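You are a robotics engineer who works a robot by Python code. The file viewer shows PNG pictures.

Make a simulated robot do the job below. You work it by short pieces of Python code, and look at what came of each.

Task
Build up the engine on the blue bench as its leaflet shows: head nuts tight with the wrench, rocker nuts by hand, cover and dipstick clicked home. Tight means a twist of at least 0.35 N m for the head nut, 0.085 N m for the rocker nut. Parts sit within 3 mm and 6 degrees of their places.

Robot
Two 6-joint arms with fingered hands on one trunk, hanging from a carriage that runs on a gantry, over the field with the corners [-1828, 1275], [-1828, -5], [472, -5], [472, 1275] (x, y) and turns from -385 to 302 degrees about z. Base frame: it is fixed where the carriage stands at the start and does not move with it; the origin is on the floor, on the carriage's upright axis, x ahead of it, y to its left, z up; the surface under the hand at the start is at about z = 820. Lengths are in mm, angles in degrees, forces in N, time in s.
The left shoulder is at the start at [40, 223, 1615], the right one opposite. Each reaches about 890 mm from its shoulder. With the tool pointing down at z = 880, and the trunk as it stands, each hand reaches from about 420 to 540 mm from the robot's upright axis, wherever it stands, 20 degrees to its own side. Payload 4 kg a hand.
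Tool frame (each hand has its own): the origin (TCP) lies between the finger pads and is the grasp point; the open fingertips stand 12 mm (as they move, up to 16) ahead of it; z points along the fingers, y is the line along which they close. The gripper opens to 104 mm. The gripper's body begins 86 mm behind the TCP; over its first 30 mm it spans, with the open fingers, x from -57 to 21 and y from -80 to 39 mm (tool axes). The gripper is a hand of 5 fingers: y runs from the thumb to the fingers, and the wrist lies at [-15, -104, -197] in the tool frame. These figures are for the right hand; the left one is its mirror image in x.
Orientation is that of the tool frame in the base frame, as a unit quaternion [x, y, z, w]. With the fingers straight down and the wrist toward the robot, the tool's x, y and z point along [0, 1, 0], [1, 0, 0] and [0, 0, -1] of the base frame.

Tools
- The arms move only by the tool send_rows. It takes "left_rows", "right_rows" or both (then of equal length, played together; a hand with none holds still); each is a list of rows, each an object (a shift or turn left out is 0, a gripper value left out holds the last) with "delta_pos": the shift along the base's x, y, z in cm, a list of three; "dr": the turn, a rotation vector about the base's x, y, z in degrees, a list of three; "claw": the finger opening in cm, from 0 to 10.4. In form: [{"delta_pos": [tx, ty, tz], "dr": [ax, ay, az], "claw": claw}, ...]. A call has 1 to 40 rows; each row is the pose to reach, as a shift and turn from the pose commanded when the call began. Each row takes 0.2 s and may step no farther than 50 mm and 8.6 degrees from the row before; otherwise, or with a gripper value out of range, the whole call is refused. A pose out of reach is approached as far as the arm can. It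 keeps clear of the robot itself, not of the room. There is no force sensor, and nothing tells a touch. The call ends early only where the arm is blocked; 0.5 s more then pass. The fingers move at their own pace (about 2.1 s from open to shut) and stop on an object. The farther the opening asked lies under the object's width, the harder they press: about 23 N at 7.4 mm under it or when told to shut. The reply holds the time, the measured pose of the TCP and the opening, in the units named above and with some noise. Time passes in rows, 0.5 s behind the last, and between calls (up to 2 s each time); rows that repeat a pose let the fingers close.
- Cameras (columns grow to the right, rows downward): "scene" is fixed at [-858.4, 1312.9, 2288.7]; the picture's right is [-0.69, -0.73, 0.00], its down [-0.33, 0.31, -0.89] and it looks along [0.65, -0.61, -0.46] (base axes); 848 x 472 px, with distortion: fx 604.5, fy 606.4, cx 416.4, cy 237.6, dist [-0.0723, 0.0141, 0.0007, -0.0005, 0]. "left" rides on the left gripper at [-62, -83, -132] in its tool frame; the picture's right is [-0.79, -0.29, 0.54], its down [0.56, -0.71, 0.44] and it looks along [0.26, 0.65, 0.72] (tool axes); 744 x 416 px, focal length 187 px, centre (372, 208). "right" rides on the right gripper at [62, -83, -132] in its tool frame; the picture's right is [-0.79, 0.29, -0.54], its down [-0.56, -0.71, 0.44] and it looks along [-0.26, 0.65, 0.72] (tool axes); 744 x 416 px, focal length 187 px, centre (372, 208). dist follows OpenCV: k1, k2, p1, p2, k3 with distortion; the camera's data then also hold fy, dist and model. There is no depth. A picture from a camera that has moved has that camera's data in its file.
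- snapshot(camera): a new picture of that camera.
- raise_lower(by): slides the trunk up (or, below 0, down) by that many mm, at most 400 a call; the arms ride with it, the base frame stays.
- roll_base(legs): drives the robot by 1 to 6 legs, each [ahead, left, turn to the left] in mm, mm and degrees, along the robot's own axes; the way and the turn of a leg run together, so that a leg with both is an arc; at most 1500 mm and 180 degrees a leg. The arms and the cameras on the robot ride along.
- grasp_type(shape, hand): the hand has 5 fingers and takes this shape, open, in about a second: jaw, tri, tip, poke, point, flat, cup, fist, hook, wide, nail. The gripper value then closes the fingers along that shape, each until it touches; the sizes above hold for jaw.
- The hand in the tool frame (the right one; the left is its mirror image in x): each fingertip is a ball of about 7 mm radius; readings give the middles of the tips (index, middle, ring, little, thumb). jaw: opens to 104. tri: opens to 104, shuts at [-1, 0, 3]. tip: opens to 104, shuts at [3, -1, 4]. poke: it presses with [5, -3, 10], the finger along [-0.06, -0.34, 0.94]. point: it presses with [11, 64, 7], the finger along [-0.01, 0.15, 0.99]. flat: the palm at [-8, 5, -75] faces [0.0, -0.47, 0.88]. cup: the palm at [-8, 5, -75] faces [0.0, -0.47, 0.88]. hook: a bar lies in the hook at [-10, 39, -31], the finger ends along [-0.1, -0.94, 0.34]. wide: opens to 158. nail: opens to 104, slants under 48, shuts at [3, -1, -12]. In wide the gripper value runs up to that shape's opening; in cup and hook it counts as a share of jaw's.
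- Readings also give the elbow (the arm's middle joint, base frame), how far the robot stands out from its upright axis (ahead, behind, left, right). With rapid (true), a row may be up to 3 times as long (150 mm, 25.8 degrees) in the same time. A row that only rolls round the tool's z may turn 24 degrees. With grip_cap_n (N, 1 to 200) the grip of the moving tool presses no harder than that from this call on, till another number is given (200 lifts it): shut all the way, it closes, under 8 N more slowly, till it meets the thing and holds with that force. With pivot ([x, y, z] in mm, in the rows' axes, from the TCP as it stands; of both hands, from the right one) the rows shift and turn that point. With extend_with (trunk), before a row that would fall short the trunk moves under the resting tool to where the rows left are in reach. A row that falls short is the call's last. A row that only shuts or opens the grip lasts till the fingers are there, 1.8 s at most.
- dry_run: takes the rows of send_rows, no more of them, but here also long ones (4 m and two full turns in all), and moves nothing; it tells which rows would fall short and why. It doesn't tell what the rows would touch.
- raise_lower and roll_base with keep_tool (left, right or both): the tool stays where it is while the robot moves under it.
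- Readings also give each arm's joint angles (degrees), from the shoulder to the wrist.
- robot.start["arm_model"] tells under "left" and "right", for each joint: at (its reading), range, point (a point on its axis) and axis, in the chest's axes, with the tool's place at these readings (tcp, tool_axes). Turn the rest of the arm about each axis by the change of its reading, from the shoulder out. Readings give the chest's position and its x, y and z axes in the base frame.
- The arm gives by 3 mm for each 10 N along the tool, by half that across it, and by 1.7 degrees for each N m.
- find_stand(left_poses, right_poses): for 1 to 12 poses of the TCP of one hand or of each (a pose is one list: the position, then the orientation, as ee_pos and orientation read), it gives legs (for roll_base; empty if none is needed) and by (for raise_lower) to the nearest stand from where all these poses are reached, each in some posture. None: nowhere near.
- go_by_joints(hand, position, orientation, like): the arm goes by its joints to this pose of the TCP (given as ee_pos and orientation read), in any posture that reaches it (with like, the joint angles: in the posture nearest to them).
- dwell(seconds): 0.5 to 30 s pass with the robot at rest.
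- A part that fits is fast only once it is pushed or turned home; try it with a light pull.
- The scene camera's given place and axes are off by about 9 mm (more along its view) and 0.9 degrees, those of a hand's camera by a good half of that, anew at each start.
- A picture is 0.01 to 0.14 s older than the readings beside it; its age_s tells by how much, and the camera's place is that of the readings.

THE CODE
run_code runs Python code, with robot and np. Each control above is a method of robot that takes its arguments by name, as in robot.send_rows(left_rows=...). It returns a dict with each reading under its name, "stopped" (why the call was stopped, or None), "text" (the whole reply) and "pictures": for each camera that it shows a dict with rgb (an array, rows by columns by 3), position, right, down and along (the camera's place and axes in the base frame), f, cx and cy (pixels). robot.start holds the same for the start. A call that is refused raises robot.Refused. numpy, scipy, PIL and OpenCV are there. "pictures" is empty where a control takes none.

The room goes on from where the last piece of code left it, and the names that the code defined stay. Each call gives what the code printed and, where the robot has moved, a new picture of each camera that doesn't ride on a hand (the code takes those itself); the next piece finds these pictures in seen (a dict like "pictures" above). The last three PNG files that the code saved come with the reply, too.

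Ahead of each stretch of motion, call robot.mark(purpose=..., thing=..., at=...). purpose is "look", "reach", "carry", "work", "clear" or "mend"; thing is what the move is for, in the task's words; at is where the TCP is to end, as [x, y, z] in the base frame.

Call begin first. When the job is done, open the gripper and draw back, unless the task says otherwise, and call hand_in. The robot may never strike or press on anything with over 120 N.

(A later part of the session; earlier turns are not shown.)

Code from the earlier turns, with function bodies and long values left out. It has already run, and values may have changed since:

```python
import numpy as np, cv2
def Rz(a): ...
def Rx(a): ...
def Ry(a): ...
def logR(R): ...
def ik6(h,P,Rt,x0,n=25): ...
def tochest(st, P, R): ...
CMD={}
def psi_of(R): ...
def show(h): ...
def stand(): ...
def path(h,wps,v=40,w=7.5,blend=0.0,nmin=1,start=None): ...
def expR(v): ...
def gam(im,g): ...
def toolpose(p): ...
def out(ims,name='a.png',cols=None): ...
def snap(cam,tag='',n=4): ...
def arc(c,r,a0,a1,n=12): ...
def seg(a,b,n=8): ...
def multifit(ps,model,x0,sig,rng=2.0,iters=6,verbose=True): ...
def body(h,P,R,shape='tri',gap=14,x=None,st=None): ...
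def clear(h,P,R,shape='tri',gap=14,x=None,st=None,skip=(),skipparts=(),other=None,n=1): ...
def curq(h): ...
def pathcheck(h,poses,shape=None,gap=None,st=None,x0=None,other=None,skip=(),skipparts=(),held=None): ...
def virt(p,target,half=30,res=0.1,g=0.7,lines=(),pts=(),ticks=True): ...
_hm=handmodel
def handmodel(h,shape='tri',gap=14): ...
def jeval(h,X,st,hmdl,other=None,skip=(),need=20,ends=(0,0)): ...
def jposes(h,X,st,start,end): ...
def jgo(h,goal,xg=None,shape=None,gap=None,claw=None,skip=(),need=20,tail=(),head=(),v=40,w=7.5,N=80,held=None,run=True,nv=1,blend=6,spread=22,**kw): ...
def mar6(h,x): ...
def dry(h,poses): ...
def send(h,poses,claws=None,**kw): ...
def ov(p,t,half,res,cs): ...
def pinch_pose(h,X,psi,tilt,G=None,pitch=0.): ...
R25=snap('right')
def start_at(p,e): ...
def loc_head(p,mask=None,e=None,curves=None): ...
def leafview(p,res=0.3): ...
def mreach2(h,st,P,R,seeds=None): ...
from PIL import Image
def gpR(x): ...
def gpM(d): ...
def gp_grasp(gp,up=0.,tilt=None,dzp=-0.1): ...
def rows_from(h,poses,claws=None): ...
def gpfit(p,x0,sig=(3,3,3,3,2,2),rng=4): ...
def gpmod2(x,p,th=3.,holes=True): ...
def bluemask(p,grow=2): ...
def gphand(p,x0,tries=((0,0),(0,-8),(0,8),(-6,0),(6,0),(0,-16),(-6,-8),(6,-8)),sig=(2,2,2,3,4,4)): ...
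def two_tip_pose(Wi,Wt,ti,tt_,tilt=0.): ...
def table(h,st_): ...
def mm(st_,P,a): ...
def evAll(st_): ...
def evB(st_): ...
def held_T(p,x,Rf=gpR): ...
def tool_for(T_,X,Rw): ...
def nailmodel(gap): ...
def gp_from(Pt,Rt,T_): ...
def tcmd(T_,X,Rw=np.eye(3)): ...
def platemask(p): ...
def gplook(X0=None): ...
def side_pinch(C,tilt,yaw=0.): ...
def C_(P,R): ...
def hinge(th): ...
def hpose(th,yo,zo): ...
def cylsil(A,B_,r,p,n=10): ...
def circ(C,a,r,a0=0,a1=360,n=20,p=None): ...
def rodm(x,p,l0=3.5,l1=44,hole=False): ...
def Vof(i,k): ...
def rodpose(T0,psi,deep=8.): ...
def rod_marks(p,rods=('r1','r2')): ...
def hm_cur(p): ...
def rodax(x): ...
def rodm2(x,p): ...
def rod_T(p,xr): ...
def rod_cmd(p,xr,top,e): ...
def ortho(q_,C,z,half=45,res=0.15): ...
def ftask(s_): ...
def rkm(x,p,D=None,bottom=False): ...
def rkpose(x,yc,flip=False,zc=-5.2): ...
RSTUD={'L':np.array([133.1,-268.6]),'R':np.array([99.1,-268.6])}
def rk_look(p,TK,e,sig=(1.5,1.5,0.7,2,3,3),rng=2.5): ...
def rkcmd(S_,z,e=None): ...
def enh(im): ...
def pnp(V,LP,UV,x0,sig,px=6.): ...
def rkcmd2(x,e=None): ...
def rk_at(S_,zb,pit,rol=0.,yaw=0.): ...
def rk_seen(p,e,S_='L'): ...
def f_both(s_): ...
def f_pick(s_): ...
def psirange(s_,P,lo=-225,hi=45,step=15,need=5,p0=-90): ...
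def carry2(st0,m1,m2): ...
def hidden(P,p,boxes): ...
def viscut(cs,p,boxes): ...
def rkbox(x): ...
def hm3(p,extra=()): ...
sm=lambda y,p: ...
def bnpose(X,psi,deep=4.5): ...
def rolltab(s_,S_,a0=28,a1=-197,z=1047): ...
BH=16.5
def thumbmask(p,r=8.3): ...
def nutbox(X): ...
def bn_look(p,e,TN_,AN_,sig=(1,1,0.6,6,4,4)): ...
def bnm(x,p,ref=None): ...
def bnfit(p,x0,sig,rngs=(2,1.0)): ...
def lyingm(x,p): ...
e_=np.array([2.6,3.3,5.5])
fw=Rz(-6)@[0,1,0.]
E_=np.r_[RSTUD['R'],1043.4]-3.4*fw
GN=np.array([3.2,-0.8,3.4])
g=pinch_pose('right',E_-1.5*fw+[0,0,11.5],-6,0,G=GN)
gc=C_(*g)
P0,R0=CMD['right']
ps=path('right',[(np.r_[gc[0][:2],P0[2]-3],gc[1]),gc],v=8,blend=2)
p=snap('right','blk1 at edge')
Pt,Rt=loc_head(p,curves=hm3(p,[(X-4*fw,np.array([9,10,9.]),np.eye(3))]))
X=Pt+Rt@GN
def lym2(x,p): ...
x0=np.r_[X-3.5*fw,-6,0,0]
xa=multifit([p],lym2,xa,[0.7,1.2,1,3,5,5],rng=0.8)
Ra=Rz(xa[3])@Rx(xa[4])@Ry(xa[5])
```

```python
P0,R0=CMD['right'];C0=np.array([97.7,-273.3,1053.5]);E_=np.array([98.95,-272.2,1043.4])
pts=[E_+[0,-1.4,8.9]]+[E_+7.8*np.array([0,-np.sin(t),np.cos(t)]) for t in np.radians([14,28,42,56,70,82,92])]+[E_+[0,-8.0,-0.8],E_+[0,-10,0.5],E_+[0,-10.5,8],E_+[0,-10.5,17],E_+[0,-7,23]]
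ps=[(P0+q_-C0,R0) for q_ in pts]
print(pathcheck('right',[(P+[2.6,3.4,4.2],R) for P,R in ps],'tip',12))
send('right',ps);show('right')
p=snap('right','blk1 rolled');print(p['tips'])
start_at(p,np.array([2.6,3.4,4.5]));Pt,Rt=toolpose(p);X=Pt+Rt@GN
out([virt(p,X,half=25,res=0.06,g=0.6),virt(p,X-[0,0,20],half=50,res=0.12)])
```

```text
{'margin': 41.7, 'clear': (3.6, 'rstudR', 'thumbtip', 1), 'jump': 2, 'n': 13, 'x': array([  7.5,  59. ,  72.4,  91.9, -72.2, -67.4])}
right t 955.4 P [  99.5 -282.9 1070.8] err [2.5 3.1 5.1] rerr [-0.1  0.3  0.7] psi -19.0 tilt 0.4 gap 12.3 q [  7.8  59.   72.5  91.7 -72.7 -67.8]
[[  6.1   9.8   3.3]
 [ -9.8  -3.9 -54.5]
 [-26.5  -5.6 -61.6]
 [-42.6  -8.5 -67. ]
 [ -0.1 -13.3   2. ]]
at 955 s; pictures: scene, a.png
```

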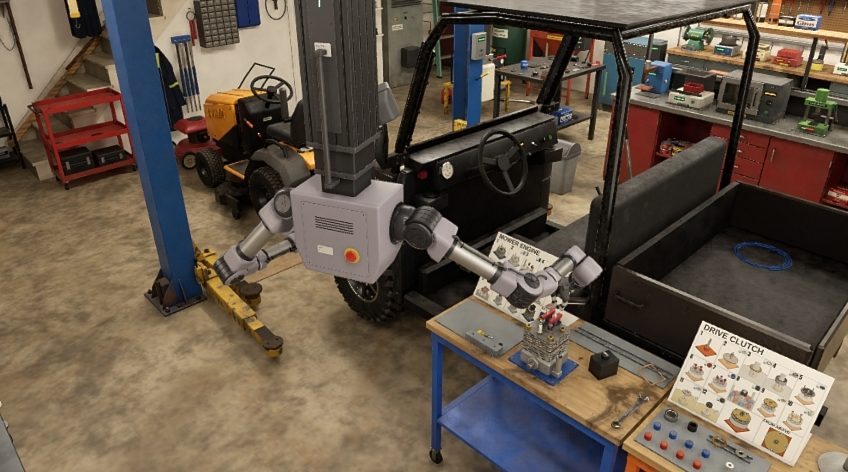

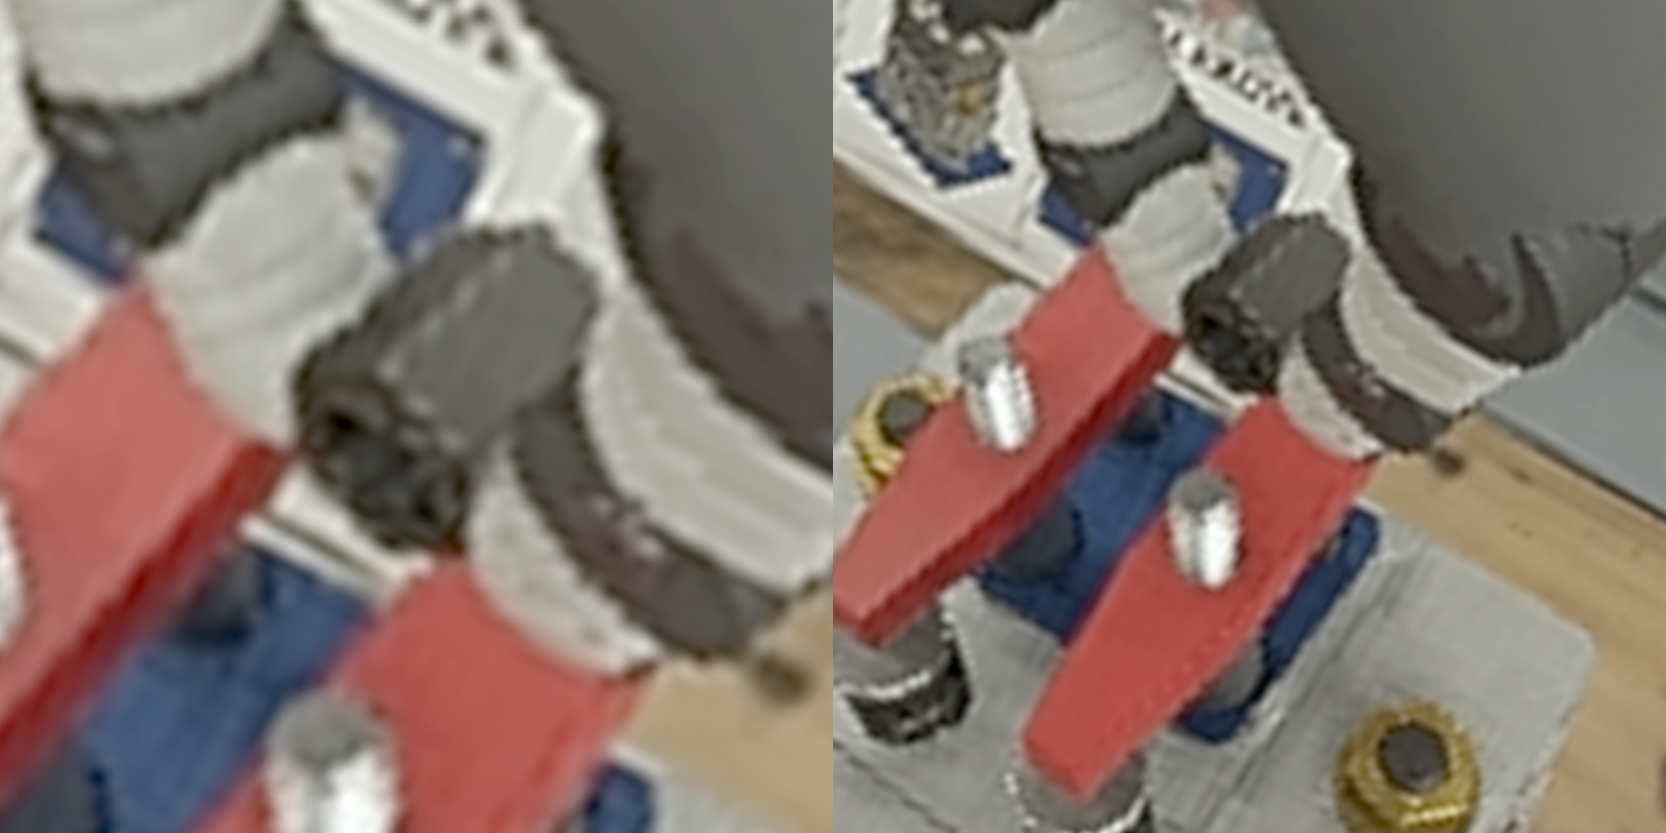

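```python
Pt,Rt=loc_head(p,curves=hm3(p,[(X-4*fw,np.array([9,10,9.]),np.eye(3))]));X=Pt+Rt@GN;p['mask']=None
xa=multifit([p],lym2,np.r_[X-3.5*fw-[0.7,0,0],-2,-3,3],[0.7,1.2,1,3,5,5],rng=1.3);xa=multifit([p],lym2,xa,[0.7,1.2,1,3,5,5],rng=0.8)
Ra=Rz(xa[3])@Rx(xa[4])@Ry(xa[5]);print(((Pt+p['tips'][[0,4]]@Rt.T-xa[:3])@Ra).round(1))
out([ov(p,X,18,0.04,lym2(xa,p))]);PLY=p
NT=((xa[:3]-Pt)@Rt,Rt.T@Ra);print(NT)
def side_nut(C,az):
    """tool pose with the nut's centre at C, its front end up, the fingers pointing along azimuth az"""
    a=NT[1][:,1];z=np.array([0,0,1.]);z=z-a*(a@z);z/=np.linalg.norm(z);Ft=np.stack([z,np.cross(a,z),a],1)
    R=Rz(az)@Ft.T;return np.array(C,float)-R@NT[0],R
stn=stand();rng_=np.random.default_rng(0)
SEEDS=[curq('right')]+[np.array([rng_.uniform(-30,60),rng_.uniform(0,90),rng_.uniform(40,120),rng_.uniform(-150,150),rng_.choice([-60,60]),rng_.uniform(-150,150)]) for _ in range(14)]
for S_ in 'LR':
    for az in range(-240,31,15):
        g=side_nut(np.r_[RSTUD[S_],1042.],az);m,xq=mreach2('right',stn,*g,seeds=SEEDS)
        print(S_,az,round(float(m)),xq.round(),clear('right',*g,'tip',16,x=xq,n=3,skip=('rstud'+S_,)))
```

```text
fit [-0.12 -0.03  0.02  0.04 -0.03 -0.09] sd [0.26 0.32 0.23 0.08 0.07 0.05] n 238 / 315 med 0.21
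tool by camera [  99.1 -282.  1070.2] minus reading [-0.4  0.9 -0.6] minus cmd [2.2 3.9 4.5]
fit [  98.39 -281.87 1066.82   -2.93    4.28    8.41] sd [0.36 0.46 0.71 0.92 1.03 1.24] med [0.18]
fit [  98.44 -281.85 1066.62   -2.79    4.92    9.19] sd [0.36 0.46 0.72 0.92 1.04 1.16] med [0.11]
[[ 11.7   3.    1.9]
 [-12.1   3.7  -0.6]]
(array([-0.1, -0.7,  3.6]), array([[ 0.3,  1. , -0. ],
       [ 0.9, -0.3,  0.2],
       [ 0.2, -0.1, -1. ]]))
L -240 -31 [  43.   23.   36.   17. -115.  -85.] [(2.8, 'rockL', 'ring'), (7.3, 'leaf', 'wrist'), (9.1, 'rodL', 'ring')]
L -225 -28 [ 46.  25.  27. 164. 115.  61.] [(0.1, 'leaf', 'wrist'), (9.0, 'rockL', 'indextip'), (9.5, 'noseL', 'indextip')]
L -210 -24 [  55.   14.    2.  -16. -106. -107.] [(8.7, 'noseL', 'indextip'), (9.0, 'rockL', 'indextip'), (11.2, 'head', 'little')]
L -195 -16 [  40.   12.   27.  -27. -115. -118.] [(7.9, 'nutBL', 'little'), (8.4, 'noseL', 'indextip'), (9.5, 'rockL', 'index')]
L -180 -10 [ 40.  17.  35. 137. 115.  39.] [(5.5, 'nutBL', 'little'), (7.8, 'noseL', 'index'), (8.8, 'studBL', 'little')]
L -165 -5 [ 41.  15.  30. 128. 113.  38.] [(7.3, 'nutBL', 'little'), (7.4, 'noseL', 'index'), (9.5, 'rockL', 'indextip')]
L -150 8 [ 29.  14.  48. 121. 107.  27.] [(7.4, 'noseL', 'index'), (9.0, 'rockL', 'indextip'), (12.3, 'head', 'little')]
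L -135 13 [  17.    8.   46.  -65.  -92. -142.] [(1.4, 'nutFL', 'palm'), (4.5, 'studFL', 'palm'), (7.3, 'noseL', 'index')]
L -120 20 [   6.   10.   61.  -68.  -80. -148.] [(-8.7, 'studFL', 'little'), (-5.1, 'nutFL', 'little'), (1.8, 'noseL', 'middle')]
L -105 22 [  -4.   14.   71.  -69.  -67. -150.] [(-2.5, 'nutFL', 'little'), (-2.0, 'noseL', 'ring'), (-1.8, 'valveL', 'ring')]
L -90 34 [-14.  29.  98. 130.  63.  12.] [(-11.1, 'plug', 'ring'), (-3.8, 'valveL', 'ring'), (-1.7, 'noseL', 'ring')]
L -75 32 [-21.  37.  98. 132.  49.  18.] [(-12.2, 'plug', 'little'), (-3.6, 'rstudR', 'index'), (-1.8, 'noseL', 'ring')]
L -60 22 [-25.  44.  96. 126.  34.  28.] [(-8.7, 'rstudR', 'index'), (-7.5, 'plug', 'little'), (-6.2, 'studFR', 'palm')]
L -45 8 [-27.  46.  91. 100.  20.  52.] [(-8.4, 'noseR', 'ring'), (-6.5, 'studFR', 'palm'), (-6.3, 'valveR', 'ring')]
L -30 14 [-20.  39.  69.  10.  26. 131.] [(-11.1, 'noseR', 'ring'), (-8.7, 'valveR', 'little'), (-1.7, 'rockR', 'middle')]
L -15 12 [ -7.  40.  43. -19.  52. 151.] [(-8.4, 'rockR', 'ring'), (-8.3, 'noseR', 'ring'), (-6.5, 'rstudR', 'middle')]
L 0 -1 [ 19.  48.  20. 135. -78. -16.] [(-8.4, 'rockR', 'ring'), (-8.3, 'pedR', 'ring'), (-6.8, 'studBR', 'little')]
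L 15 -16 [ 13.  48.  36. 134. -87.  -5.] [(-8.4, 'rockR', 'ring'), (-4.6, 'studBR', 'little'), (-4.1, 'pedR', 'ring')]
L 30 -28 [  34.   44.   14.  112. -110.  -12.] [(-9.9, 'rockR', 'ring'), (-8.2, 'rodR', 'ring'), (0.9, 'guide', 'little')]
R -240 -31 [  42.   24.   35.   13. -115.  -90.] [(-8.7, 'rstudL', 'index'), (-4.1, 'rockL', 'ring'), (1.3, 'rodL', 'ring')]
R -225 -29 [  56.   19.    2.   -7. -106. -104.] [(-8.4, 'rockL', 'ring'), (-8.1, 'rodL', 'ring'), (-4.8, 'rstudL', 'index')]
R -210 -24 [  54.   16.    2.  -18. -106. -110.] [(-11.1, 'rockL', 'ring'), (-8.2, 'rodL', 'ring'), (-2.3, 'guide', 'little')]
R -195 -16 [  39.   14.   27.  -27. -115. -121.] [(-10.3, 'rockL', 'ring'), (-6.5, 'rstudL', 'middle'), (-4.6, 'pedL', 'ring')]
R -180 -10 [ 40.  20.  32. 138. 115.  39.] [(-8.4, 'rockL', 'ring'), (-8.3, 'pedL', 'ring'), (-6.7, 'rstudL', 'ring')]
R -165 -4 [ 34.  18.  42. 130. 114.  32.] [(-8.4, 'noseL', 'ring'), (-8.4, 'rockL', 'ring'), (-4.1, 'pedL', 'ring')]
R -150 10 [ 27.  18.  50. 123. 105.  27.] [(-8.4, 'noseL', 'ring'), (-6.3, 'valveL', 'ring'), (-4.5, 'nutFL', 'palm')]
R -135 14 [  15.   12.   48.  -62.  -90. -142.] [(-11.1, 'noseL', 'ring'), (-8.2, 'studFL', 'palm'), (-8.2, 'valveL', 'little')]
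R -120 21 [   4.   14.   62.  -65.  -79. -148.] [(-10.7, 'plug', 'ring'), (-6.8, 'noseL', 'ring'), (-5.0, 'valveL', 'little')]
R -105 24 [  -6.   18.   71.  -66.  -65. -148.] [(-12.3, 'plug', 'little'), (-2.0, 'noseR', 'ring'), (-1.8, 'valveR', 'ring')]
R -90 31 [-16.  34.  96. 133.  62.  16.] [(-7.4, 'plug', 'little'), (-3.8, 'valveR', 'ring'), (-1.7, 'noseR', 'ring')]
R -75 32 [-23.  42.  96. 132.  48.  23.] [(-5.7, 'studFR', 'little'), (-5.5, 'plug', 'little'), (-4.8, 'nutFR', 'little')]
R -60 21 [-27.  47.  93. 122.  33.  35.] [(-5.8, 'studFR', 'little'), (-4.0, 'nutFR', 'little'), (4.1, 'valveR', 'ring')]
R -45 8 [-28.  47.  87.  88.  20.  66.] [(4.4, 'studFR', 'little'), (4.6, 'nutFR', 'little'), (9.0, 'rockR', 'indextip')]
R -30 20 [-19.  41.  62.   7.  32. 136.] [(8.4, 'rockR', 'indextip'), (9.3, 'studFR', 'little'), (9.6, 'nutFR', 'little')]
R -15 6 [ -2.  41.  31. -21.  61. 151.] [(8.0, 'rockR', 'index'), (10.2, 'noseR', 'thumbtip'), (12.0, 'head', 'little')]
R 0 -4 [  6.  43.  22. -35.  75. 154.] [(7.8, 'rockR', 'index'), (8.9, 'nutBR', 'little'), (10.2, 'noseR', 'thumbtip')]
R 15 -22 [ 15.  49.  31. 134. -93.  -5.] [(5.9, 'nutBR', 'little'), (7.4, 'rockR', 'index'), (9.0, 'studBR', 'little')]
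R 30 -31 [  24.   48.   27.  123. -109.   -6.] [(7.0, 'nutBR', 'little'), (7.4, 'rockR', 'index'), (10.2, 'noseR', 'thumbtip')]
at 955 s; pictures: a.png
```

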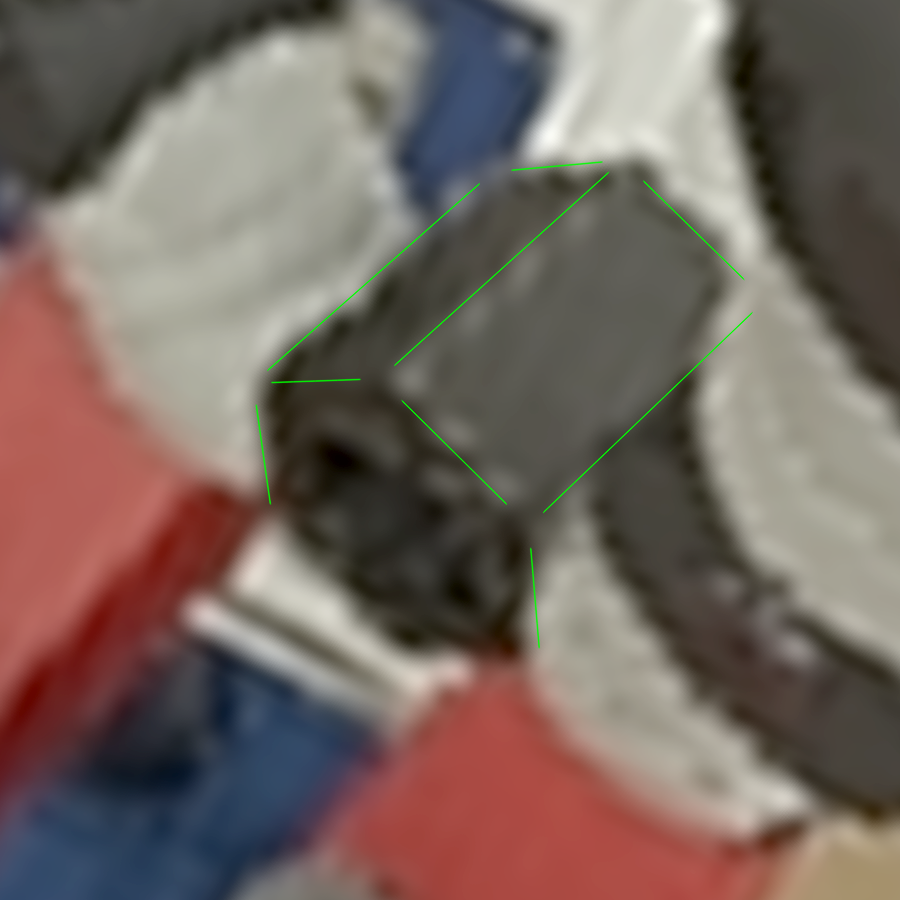

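```python
NTo=NT
xa2=np.array([98.4,-281.85,1066.7,-2.6,3.0,8.]);Ra=Rz(xa2[3])@Rx(xa2[4])@Ry(xa2[5]);NT=((xa2[:3]-Pt)@Rt,Rt.T@Ra)
for az in (-48,-44,-40,-36,-32):
    for zc in (1062.,1042.):
        g=side_nut(np.r_[RSTUD['R'],zc],az);pc,rc=tochest(stn,*g)
        for sd in ([-25,45,75,-120,-22,-85],[-25,45,75,60,22,95]):
            xq,e=ik6('right',pc,rc,np.array(sd,float),80);print(az,zc,round(e,2),xq.round(),round(float(mar6('right',xq))),clear('right',*g,'tip',16,x=xq,n=2,skip=('rstudR',)) if zc<1050 else '')
```

```text
-48 1062.0 0.0 [ -27.   52.   69. -124.  -27.  -72.] 39 
-48 1062.0 0.0 [-30.  51.  92. 102.  25.  58.] 36 
-48 1042.0 0.0 [ -24.   49.   65. -132.  -27.  -67.] 32 [(2.3, 'nutFR', 'little'), (3.9, 'studFR', 'little')]
-48 1042.0 0.03 [-27.  46.  88.  92.  22.  63.] 39 [(2.3, 'nutFR', 'little'), (3.9, 'studFR', 'little')]
-44 1062.0 0.0 [ -27.   54.   67. -134.  -27.  -62.] 30 
-44 1062.0 0.0 [-30.  50.  90.  88.  22.  69.] 36 
-44 1042.0 0.0 [ -23.   51.   63. -142.  -28.  -57.] 22 [(2.9, 'studFR', 'little'), (3.5, 'nutFR', 'little')]
-44 1042.0 0.03 [-26.  45.  84.  75.  20.  78.] 40 [(2.9, 'studFR', 'little'), (3.5, 'nutFR', 'little')]
-40 1062.0 0.01 [ -26.   55.   66. -144.  -28.  -52.] 20 
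-40 1062.0 0.0 [-29.  48.  86.  68.  20.  87.] 37 
-40 1042.0 0.0 [ -22.   52.   62. -151.  -29.  -48.] 13 [(3.0, 'studFR', 'little'), (4.6, 'nutFR', 'little')]
-40 1042.0 0.0 [-25.  42.  78.  49.  21. 100.] 41 [(3.0, 'studFR', 'little'), (4.6, 'nutFR', 'little')]
-36 1062.0 0.0 [ -24.   56.   64. -153.  -30.  -43.] 11 
-36 1062.0 0.0 [-26.  45.  79.  40.  22. 110.] 40 
-36 1042.0 0.0 [ -20.   53.   60. -161.  -32.  -40.] 3 [(4.2, 'studFR', 'little'), (6.1, 'nutFR', 'little')]
-36 1042.0 0.02 [-22.  41.  71.  26.  25. 120.] 44 [(4.2, 'studFR', 'little'), (6.1, 'nutFR', 'little')]
-32 1062.0 0.0 [ -22.   57.   62. -162.  -33.  -36.] 2 
-32 1062.0 0.0 [-23.  44.  71.  20.  28. 128.] 43 
-32 1042.0 23.76 [ -18.   53.   58. -164.  -35.  -33.] 0 [(6.4, 'studFR', 'little'), (7.0, 'nutFR', 'little')]
-32 1042.0 0.01 [-19.  40.  63.  12.  31. 133.] 39 [(6.4, 'studFR', 'little'), (7.0, 'nutFR', 'little')]
at 955 s; pictures: none, as the robot has not moved
```

```python
import inspect
p=snap('right','resume');s_=snap('scene','resume')
print(p['id'] if 'id' in p else p.keys())
```

```text
349
at 955 s; pictures: none, as the robot has not moved
```

```python
Image.fromarray(gam(cv2.resize(p['rgb'],None,fx=2,fy=2,interpolation=cv2.INTER_CUBIC),0.75)).save('a.png')
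Image.fromarray(cv2.resize(s_['rgb'],None,fx=2,fy=2,interpolation=cv2.INTER_CUBIC)).save('b.png')
Image.fromarray(leafview(R25)).save('c.png')
```

```text
at 955 s; pictures: a.png, b.png, c.png
```

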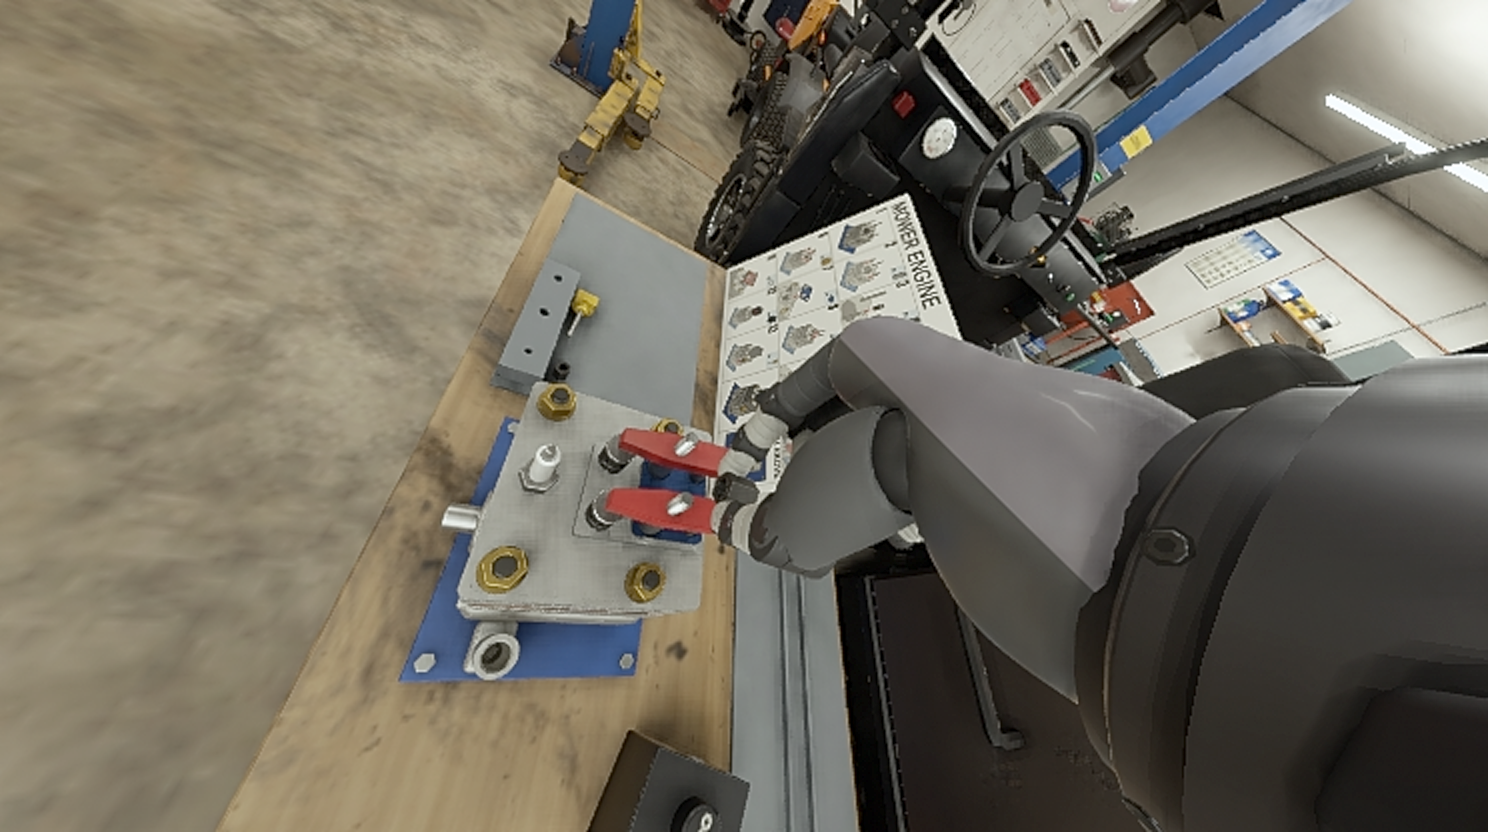

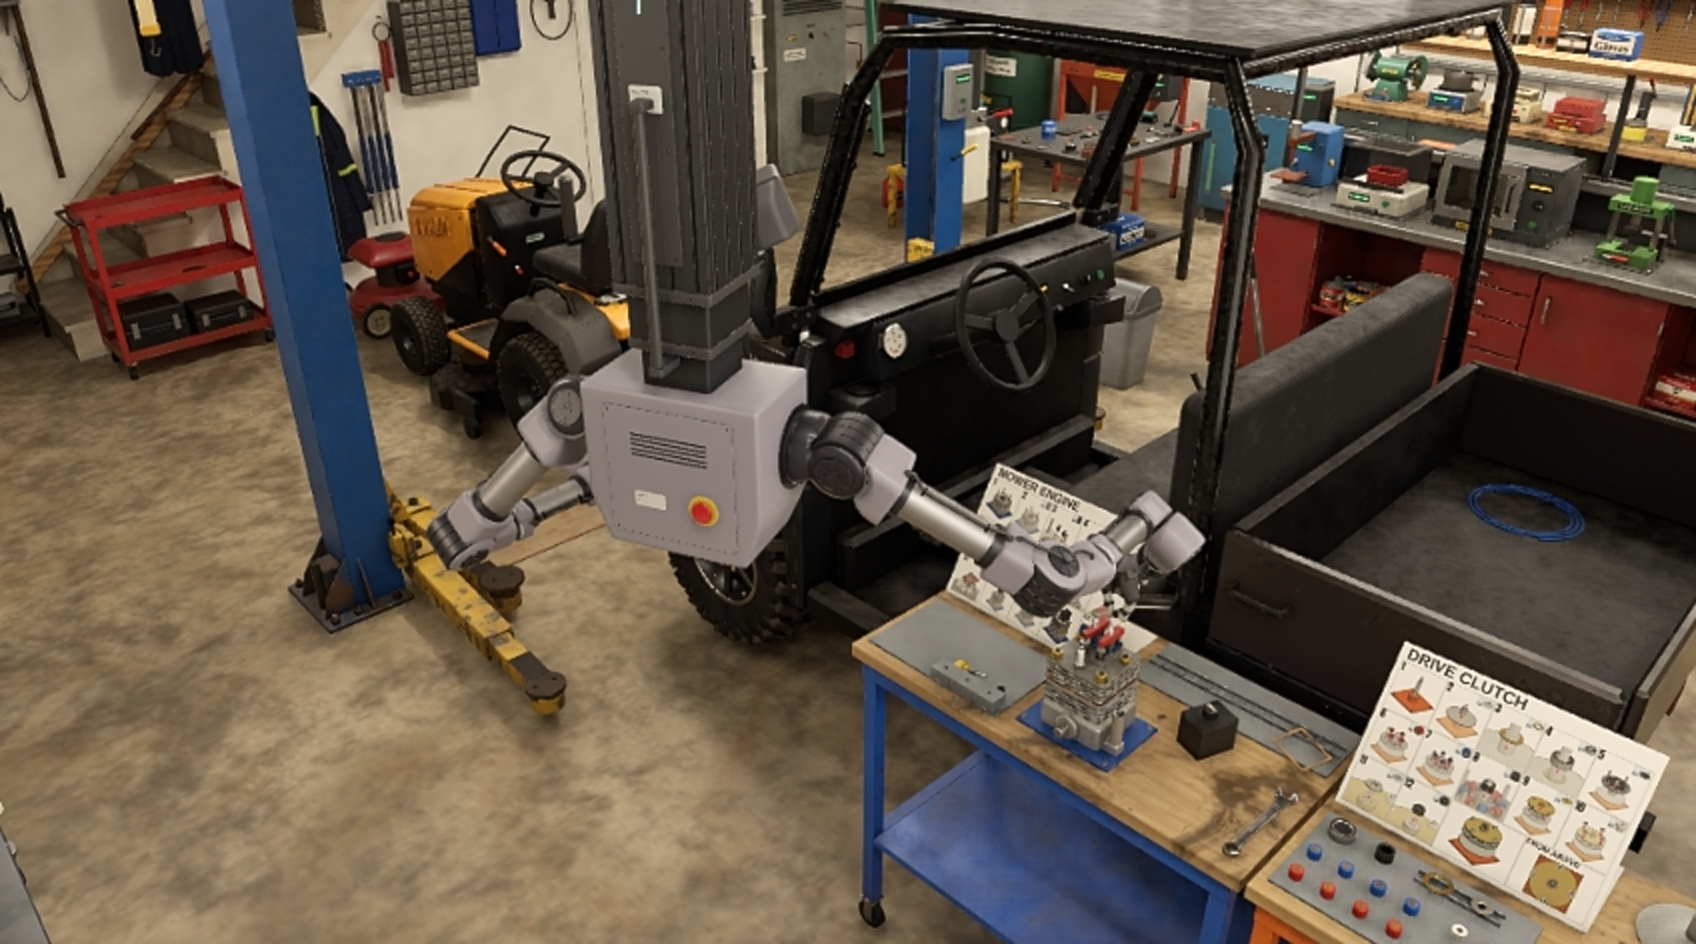

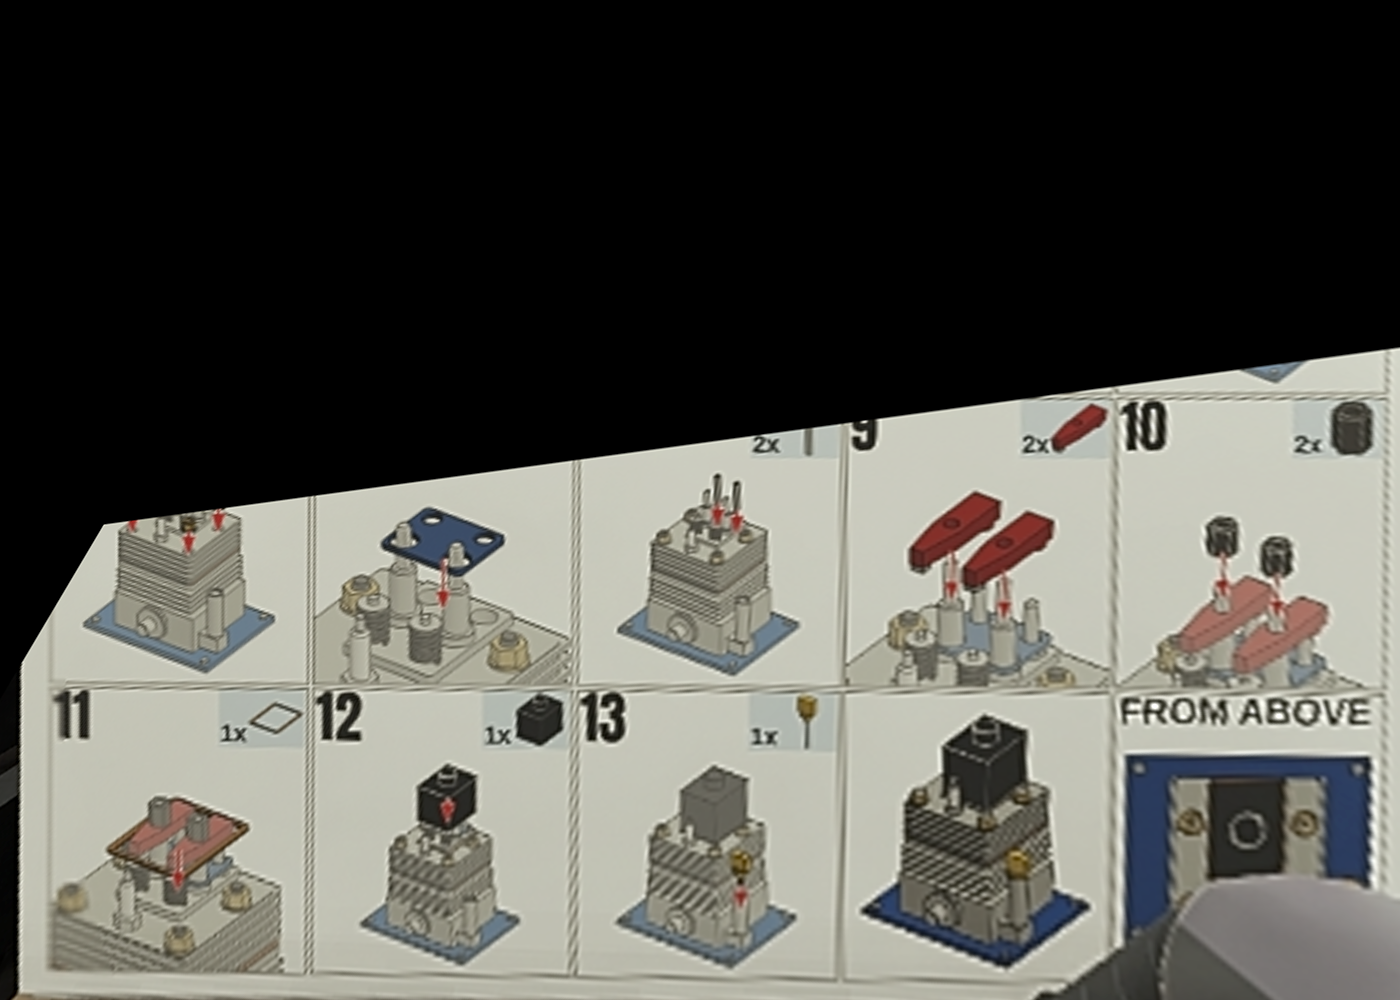

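```python
start_at(p,np.array([2.2,3.9,4.5]))
Pt,Rt=toolpose(p);print(Pt,CMD['right'][0],psi_of(Rt))
Cn=Pt+Rt@NT[0];Rn=Rt@NT[1];print(Cn,Rn)
x=[*Cn,-2.6,3,8]
out([virt(p,Cn,half=25,res=0.07,g=0.5),ov(p,Cn,25,0.07,lym2(np.array(x),p))])
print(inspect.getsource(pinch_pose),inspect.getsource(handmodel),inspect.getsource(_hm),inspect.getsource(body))
```

```text
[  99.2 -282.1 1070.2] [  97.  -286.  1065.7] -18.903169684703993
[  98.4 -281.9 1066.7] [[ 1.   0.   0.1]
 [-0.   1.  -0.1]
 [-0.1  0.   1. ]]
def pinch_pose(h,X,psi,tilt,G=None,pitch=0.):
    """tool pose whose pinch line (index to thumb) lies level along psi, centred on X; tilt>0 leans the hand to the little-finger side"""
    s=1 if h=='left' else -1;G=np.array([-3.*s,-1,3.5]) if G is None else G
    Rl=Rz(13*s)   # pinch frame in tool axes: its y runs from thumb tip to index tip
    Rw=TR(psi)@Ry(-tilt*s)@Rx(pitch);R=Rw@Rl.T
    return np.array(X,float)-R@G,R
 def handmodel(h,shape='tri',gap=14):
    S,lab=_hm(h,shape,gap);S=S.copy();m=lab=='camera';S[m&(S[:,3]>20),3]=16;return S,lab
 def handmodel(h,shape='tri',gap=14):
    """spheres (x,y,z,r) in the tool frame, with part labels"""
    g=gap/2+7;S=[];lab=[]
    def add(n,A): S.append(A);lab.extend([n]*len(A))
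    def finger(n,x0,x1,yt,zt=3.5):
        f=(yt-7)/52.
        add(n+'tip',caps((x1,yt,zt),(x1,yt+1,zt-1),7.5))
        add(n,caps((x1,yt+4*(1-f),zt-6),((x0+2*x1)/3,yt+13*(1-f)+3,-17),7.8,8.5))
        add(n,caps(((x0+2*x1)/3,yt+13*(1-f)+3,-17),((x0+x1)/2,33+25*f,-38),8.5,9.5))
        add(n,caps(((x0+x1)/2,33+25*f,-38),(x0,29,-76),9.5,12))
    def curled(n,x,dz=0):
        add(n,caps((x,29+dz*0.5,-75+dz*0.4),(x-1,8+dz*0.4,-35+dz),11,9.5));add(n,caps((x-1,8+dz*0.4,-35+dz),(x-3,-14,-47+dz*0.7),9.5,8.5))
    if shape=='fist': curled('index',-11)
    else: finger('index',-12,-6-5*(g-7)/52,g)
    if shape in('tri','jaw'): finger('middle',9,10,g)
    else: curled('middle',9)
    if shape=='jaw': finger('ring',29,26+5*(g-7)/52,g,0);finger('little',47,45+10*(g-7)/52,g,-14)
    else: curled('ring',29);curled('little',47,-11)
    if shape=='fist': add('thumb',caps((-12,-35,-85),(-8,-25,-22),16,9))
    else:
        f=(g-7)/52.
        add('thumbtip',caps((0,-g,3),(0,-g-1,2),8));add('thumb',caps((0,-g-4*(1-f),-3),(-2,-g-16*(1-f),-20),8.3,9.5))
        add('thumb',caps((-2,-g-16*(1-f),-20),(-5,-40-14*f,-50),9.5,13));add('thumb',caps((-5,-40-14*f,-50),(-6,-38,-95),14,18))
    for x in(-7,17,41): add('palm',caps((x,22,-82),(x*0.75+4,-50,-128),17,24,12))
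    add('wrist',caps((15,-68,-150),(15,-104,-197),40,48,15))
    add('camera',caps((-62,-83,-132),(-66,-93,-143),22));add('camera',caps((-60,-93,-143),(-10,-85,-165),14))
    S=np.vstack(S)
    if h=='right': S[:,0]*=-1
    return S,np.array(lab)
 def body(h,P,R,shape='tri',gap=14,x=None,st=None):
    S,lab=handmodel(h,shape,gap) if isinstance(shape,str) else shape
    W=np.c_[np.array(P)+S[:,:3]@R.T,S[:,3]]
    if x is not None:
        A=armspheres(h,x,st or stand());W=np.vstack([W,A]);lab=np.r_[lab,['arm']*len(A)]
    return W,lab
at 955 s; pictures: a.png
```

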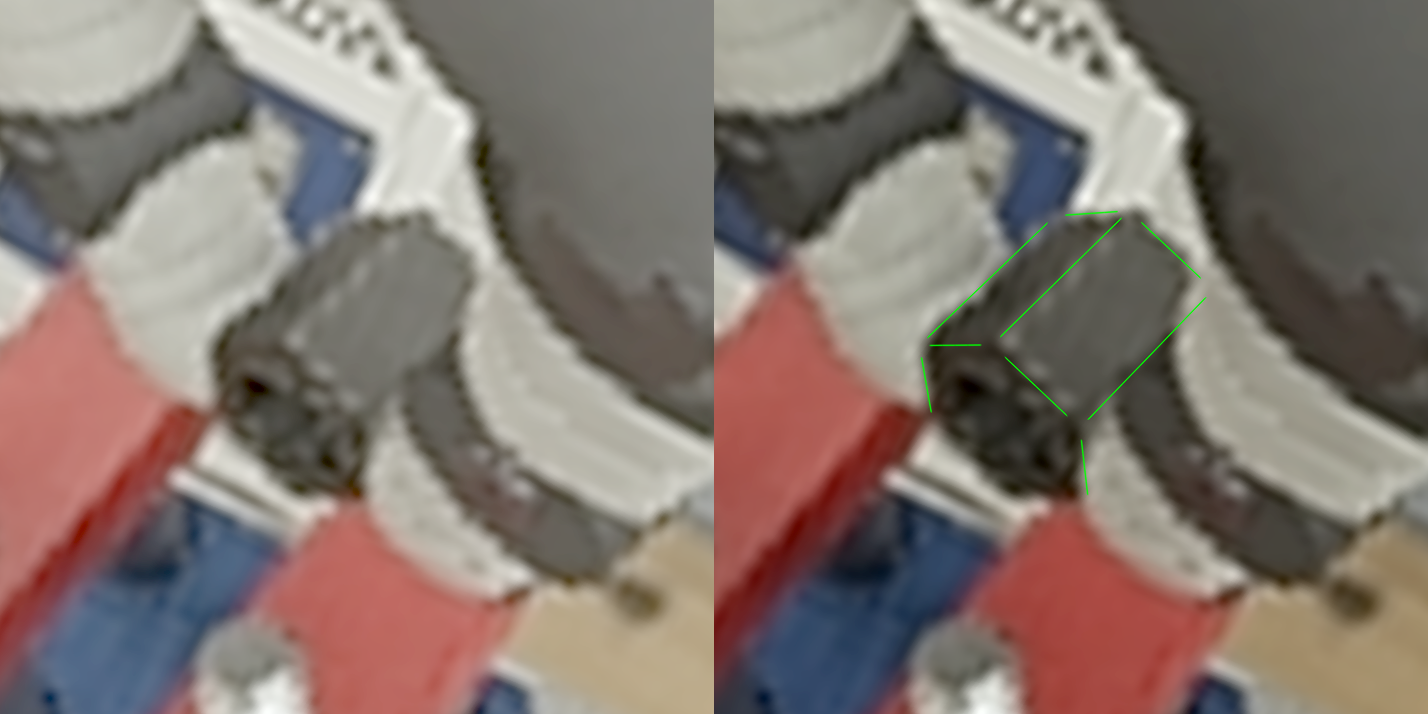

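```python
st=stand();e_=np.array([2.2,3.9,4.5])
hmT=handmodel('right','tip',12)
for az in (-60,-52,-46,-42,-38,-34,-30,-25,-20):
    o=[]
    for seed in ([-26,55,66,-140,-28,-55],[-19,40,63,12,31,133]):
        P,R=side_nut([*RSTUD['R'],1046],az)
        p_,r_=tochest(st,*C_(P,R));x,e=ik6('right',p_,r_,np.array(seed,float),80)
        o.append((np.round(x).tolist(),round(e,1),round(mar6('right',x),0),clear('right',P,R,hmT,x=x,st=st,skip=('rstudR',),n=2)))
    print(az);[print('    ',k) for k in o]
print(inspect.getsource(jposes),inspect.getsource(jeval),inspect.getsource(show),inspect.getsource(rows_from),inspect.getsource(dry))
```

```text
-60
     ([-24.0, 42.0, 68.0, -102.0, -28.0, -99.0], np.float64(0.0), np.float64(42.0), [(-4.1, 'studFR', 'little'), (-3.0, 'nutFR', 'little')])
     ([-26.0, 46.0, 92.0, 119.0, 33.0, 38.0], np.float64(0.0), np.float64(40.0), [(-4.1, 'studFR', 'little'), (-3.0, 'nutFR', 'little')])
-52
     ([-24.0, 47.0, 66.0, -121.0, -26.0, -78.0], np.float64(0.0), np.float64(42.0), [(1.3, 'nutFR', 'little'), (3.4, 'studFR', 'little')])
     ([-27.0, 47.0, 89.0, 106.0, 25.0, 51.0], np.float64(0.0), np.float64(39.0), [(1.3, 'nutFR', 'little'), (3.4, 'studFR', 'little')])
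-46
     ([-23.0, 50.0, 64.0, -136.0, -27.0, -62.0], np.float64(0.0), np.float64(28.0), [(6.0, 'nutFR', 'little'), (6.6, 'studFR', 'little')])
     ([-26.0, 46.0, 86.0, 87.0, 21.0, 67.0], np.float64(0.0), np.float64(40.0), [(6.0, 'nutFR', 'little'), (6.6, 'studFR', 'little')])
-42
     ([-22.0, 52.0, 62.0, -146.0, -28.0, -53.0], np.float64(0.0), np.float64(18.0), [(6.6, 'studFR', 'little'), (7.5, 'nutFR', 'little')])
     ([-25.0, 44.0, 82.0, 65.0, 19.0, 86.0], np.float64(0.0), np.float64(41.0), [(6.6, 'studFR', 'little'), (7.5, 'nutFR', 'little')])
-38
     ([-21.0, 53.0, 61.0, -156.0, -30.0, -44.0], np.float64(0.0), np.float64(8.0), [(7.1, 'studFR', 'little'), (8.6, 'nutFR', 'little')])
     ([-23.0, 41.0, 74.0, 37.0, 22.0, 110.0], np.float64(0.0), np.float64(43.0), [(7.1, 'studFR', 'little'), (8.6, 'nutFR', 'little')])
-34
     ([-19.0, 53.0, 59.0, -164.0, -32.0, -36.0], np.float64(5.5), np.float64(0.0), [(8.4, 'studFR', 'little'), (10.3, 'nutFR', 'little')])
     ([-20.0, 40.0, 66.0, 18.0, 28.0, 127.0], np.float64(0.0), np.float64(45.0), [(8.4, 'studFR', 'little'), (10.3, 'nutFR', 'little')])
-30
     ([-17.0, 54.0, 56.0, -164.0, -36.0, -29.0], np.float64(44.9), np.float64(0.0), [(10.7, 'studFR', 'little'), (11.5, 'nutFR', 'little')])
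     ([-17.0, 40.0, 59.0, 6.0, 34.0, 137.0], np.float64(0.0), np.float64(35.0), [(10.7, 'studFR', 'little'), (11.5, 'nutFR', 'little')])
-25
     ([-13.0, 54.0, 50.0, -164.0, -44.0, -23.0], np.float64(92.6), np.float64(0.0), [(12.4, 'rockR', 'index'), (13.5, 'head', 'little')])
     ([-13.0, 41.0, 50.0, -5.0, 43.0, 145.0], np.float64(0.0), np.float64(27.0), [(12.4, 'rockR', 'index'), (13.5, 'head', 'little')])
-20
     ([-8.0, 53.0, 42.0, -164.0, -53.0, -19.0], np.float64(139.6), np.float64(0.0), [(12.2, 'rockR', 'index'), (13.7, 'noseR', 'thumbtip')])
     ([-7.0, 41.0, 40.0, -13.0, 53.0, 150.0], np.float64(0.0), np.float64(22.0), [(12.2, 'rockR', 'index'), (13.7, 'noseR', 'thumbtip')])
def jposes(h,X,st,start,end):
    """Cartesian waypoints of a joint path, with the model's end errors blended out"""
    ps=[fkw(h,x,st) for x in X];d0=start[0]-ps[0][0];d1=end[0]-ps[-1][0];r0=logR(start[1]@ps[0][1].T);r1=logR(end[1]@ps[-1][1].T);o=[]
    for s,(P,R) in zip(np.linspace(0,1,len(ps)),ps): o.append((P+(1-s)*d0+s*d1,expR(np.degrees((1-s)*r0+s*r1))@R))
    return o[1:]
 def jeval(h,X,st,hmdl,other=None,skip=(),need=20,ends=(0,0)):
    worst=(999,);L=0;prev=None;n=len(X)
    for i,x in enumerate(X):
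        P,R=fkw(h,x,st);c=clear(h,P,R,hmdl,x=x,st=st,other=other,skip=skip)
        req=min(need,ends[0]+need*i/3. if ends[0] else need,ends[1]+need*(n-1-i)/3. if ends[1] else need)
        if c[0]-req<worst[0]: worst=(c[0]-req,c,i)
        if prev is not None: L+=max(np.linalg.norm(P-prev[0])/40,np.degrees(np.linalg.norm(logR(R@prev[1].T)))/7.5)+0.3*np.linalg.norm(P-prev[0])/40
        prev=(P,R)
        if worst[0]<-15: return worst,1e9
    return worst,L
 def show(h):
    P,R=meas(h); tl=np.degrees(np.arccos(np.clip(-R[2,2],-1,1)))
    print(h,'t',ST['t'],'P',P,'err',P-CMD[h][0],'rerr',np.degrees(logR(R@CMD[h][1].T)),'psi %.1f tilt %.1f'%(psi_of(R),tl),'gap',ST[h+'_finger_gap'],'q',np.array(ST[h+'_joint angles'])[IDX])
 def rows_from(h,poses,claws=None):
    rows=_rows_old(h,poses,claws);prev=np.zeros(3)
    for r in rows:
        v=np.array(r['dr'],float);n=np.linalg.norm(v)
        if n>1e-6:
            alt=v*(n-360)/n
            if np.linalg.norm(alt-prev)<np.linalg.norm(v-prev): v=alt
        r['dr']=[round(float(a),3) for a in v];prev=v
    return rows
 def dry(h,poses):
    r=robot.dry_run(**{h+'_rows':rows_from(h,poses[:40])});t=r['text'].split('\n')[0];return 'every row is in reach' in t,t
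at 955 s; pictures: none, as the robot has not moved
```

```python
AZ=-44
P,R=side_nut([*RSTUD['R'],1064],AZ)
held=np.array([[*NT[0],10.]])
ps=jgo('right',C_(P,R),xg=np.array([-23,50,64,-138,-27,-60.]),shape='tip',gap=12,held=held,need=14,run=False,N=100)
print(len(ps))
for P_,R_ in ps[::2]: print(P_+e_,round(psi_of(R_)),R_[:,2],R_[:,0])
print(dry('right',ps))
```

```text
plan (1.0999999999999996, (15.1, 'rockR', 'indextip'), 2) {'margin': 29.7, 'clear': (5.8, 'rstudR', 'held', 31), 'jump': 8, 'n': 32, 'x': array([ -25.7,   53.5,   66.5, -134.3,  -26.5,  -61.5])}
32
[  92.1 -288.9 1064.7] -19 [-0.1 -0.  -1. ] [ 0.3  0.9 -0.1]
[  60.7 -314.5 1051. ] -17 [-0.3 -0.2 -0.9] [ 0.3  0.9 -0.3]
[  27.1 -336.4 1050.7] -14 [-0.4 -0.3 -0.8] [ 0.1  0.9 -0.4]
[  -4.8 -354.2 1062.1] -9 [-0.6 -0.4 -0.7] [-0.   0.8 -0.5]
[ -31.4 -367.9 1083.1] -4 [-0.7 -0.5 -0.5] [-0.2  0.8 -0.6]
[ -50.  -377.6 1110.3] 4 [-0.7 -0.6 -0.3] [-0.4  0.7 -0.6]
[ -58.5 -383.8 1140.1] 14 [-0.7 -0.7 -0.1] [-0.6  0.6 -0.5]
[ -56.4 -386.9 1168.5] 28 [-0.6 -0.8  0.1] [-0.7  0.6 -0.4]
[ -44.2 -387.  1191.8] 45 [-0.5 -0.8  0.3] [-0.9  0.5 -0.2]
[ -23.6 -384.1 1206.6] 68 [-0.4 -0.8  0.4] [-0.9  0.4  0. ]
[   2.6 -377.8 1210.7] 95 [-0.2 -0.9  0.5] [-0.9  0.3  0.2]
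[  31.1 -367.4 1202.6] 124 [ 0.  -0.9  0.5] [-0.9  0.2  0.5]
[  58.1 -352.  1182.3] 151 [ 0.3 -0.9  0.4] [-0.8  0.1  0.6]
[  80.1 -330.8 1151.1] 174 [ 0.4 -0.8  0.3] [-0.6 -0.   0.8]
[  93.6 -303.1 1111.4] -167 [ 0.6 -0.8  0.1] [-0.4 -0.1  0.9]
[  96.6 -273.2 1072.1] -154 [ 0.7 -0.7 -0. ] [-0.2 -0.2  1. ]
(True, 'every row is in reach')
at 955 s; pictures: scene
```

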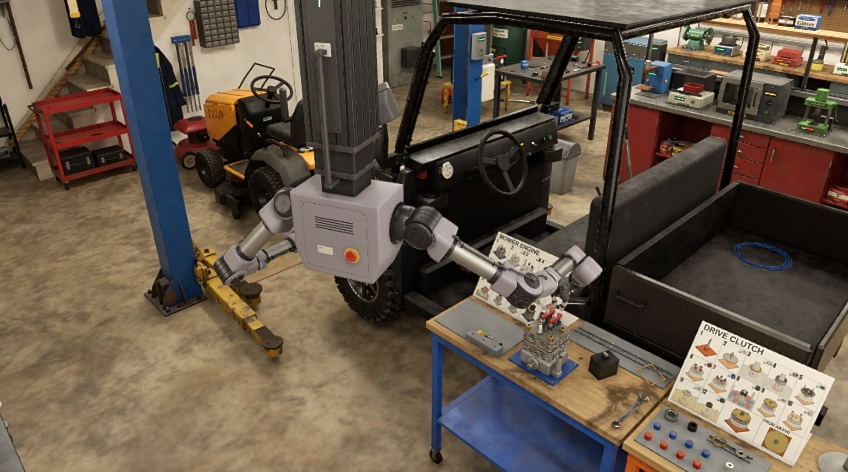

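```python
Pg,Rg=C_(*side_nut([*RSTUD['R'],1064],AZ));P0,R0=CMD['right']
print(np.degrees(np.linalg.norm(logR(Rg@R0.T))))
rv=np.degrees(logR(Rg@R0.T))
for lift_ in (10,):
  for bias in (0,-10,-20,-30,10):
    wps=[]
    for s in np.linspace(0,1,13)[1:]:
        R_=Rz(bias*np.sin(np.pi*s))@expR(rv*s)@R0
        wps.append((P0+(Pg-P0)*s+[0,0,lift_*np.sin(np.pi*s)],R_))
    ps=path('right',wps,40,7.8)
    c=pathcheck('right',[(a+e_,b) for a,b in ps],'tip',12,held=held);c2=pathcheck('right',ps,'tip',12)
    print(bias,len(ps),c['clear'],c2['margin'],c2['jump'],c2['x'])
```

```text
145.64278021434745
0 20 (10.3, 'rstudR', 'held', 19) -246.2 7 [-27.8  59.8  58.4 164.  -32.7 -45.5]
-10 20 (10.3, 'rstudR', 'held', 19) -246.2 9 [-27.8  59.8  58.4 164.  -32.7 -45.5]
-20 21 (10.3, 'rstudR', 'held', 20) -246.2 11 [-27.8  59.8  58.4 164.  -32.7 -45.5]
-30 21 (10.3, 'rstudR', 'held', 20) -282.0 15 [-27.8  59.8  58.4 164.  -32.7 -45.5]
10 20 (10.3, 'rstudR', 'held', 19) -246.2 8 [-27.8  59.8  58.4 164.  -32.7 -45.5]
at 955 s; pictures: none, as the robot has not moved
```

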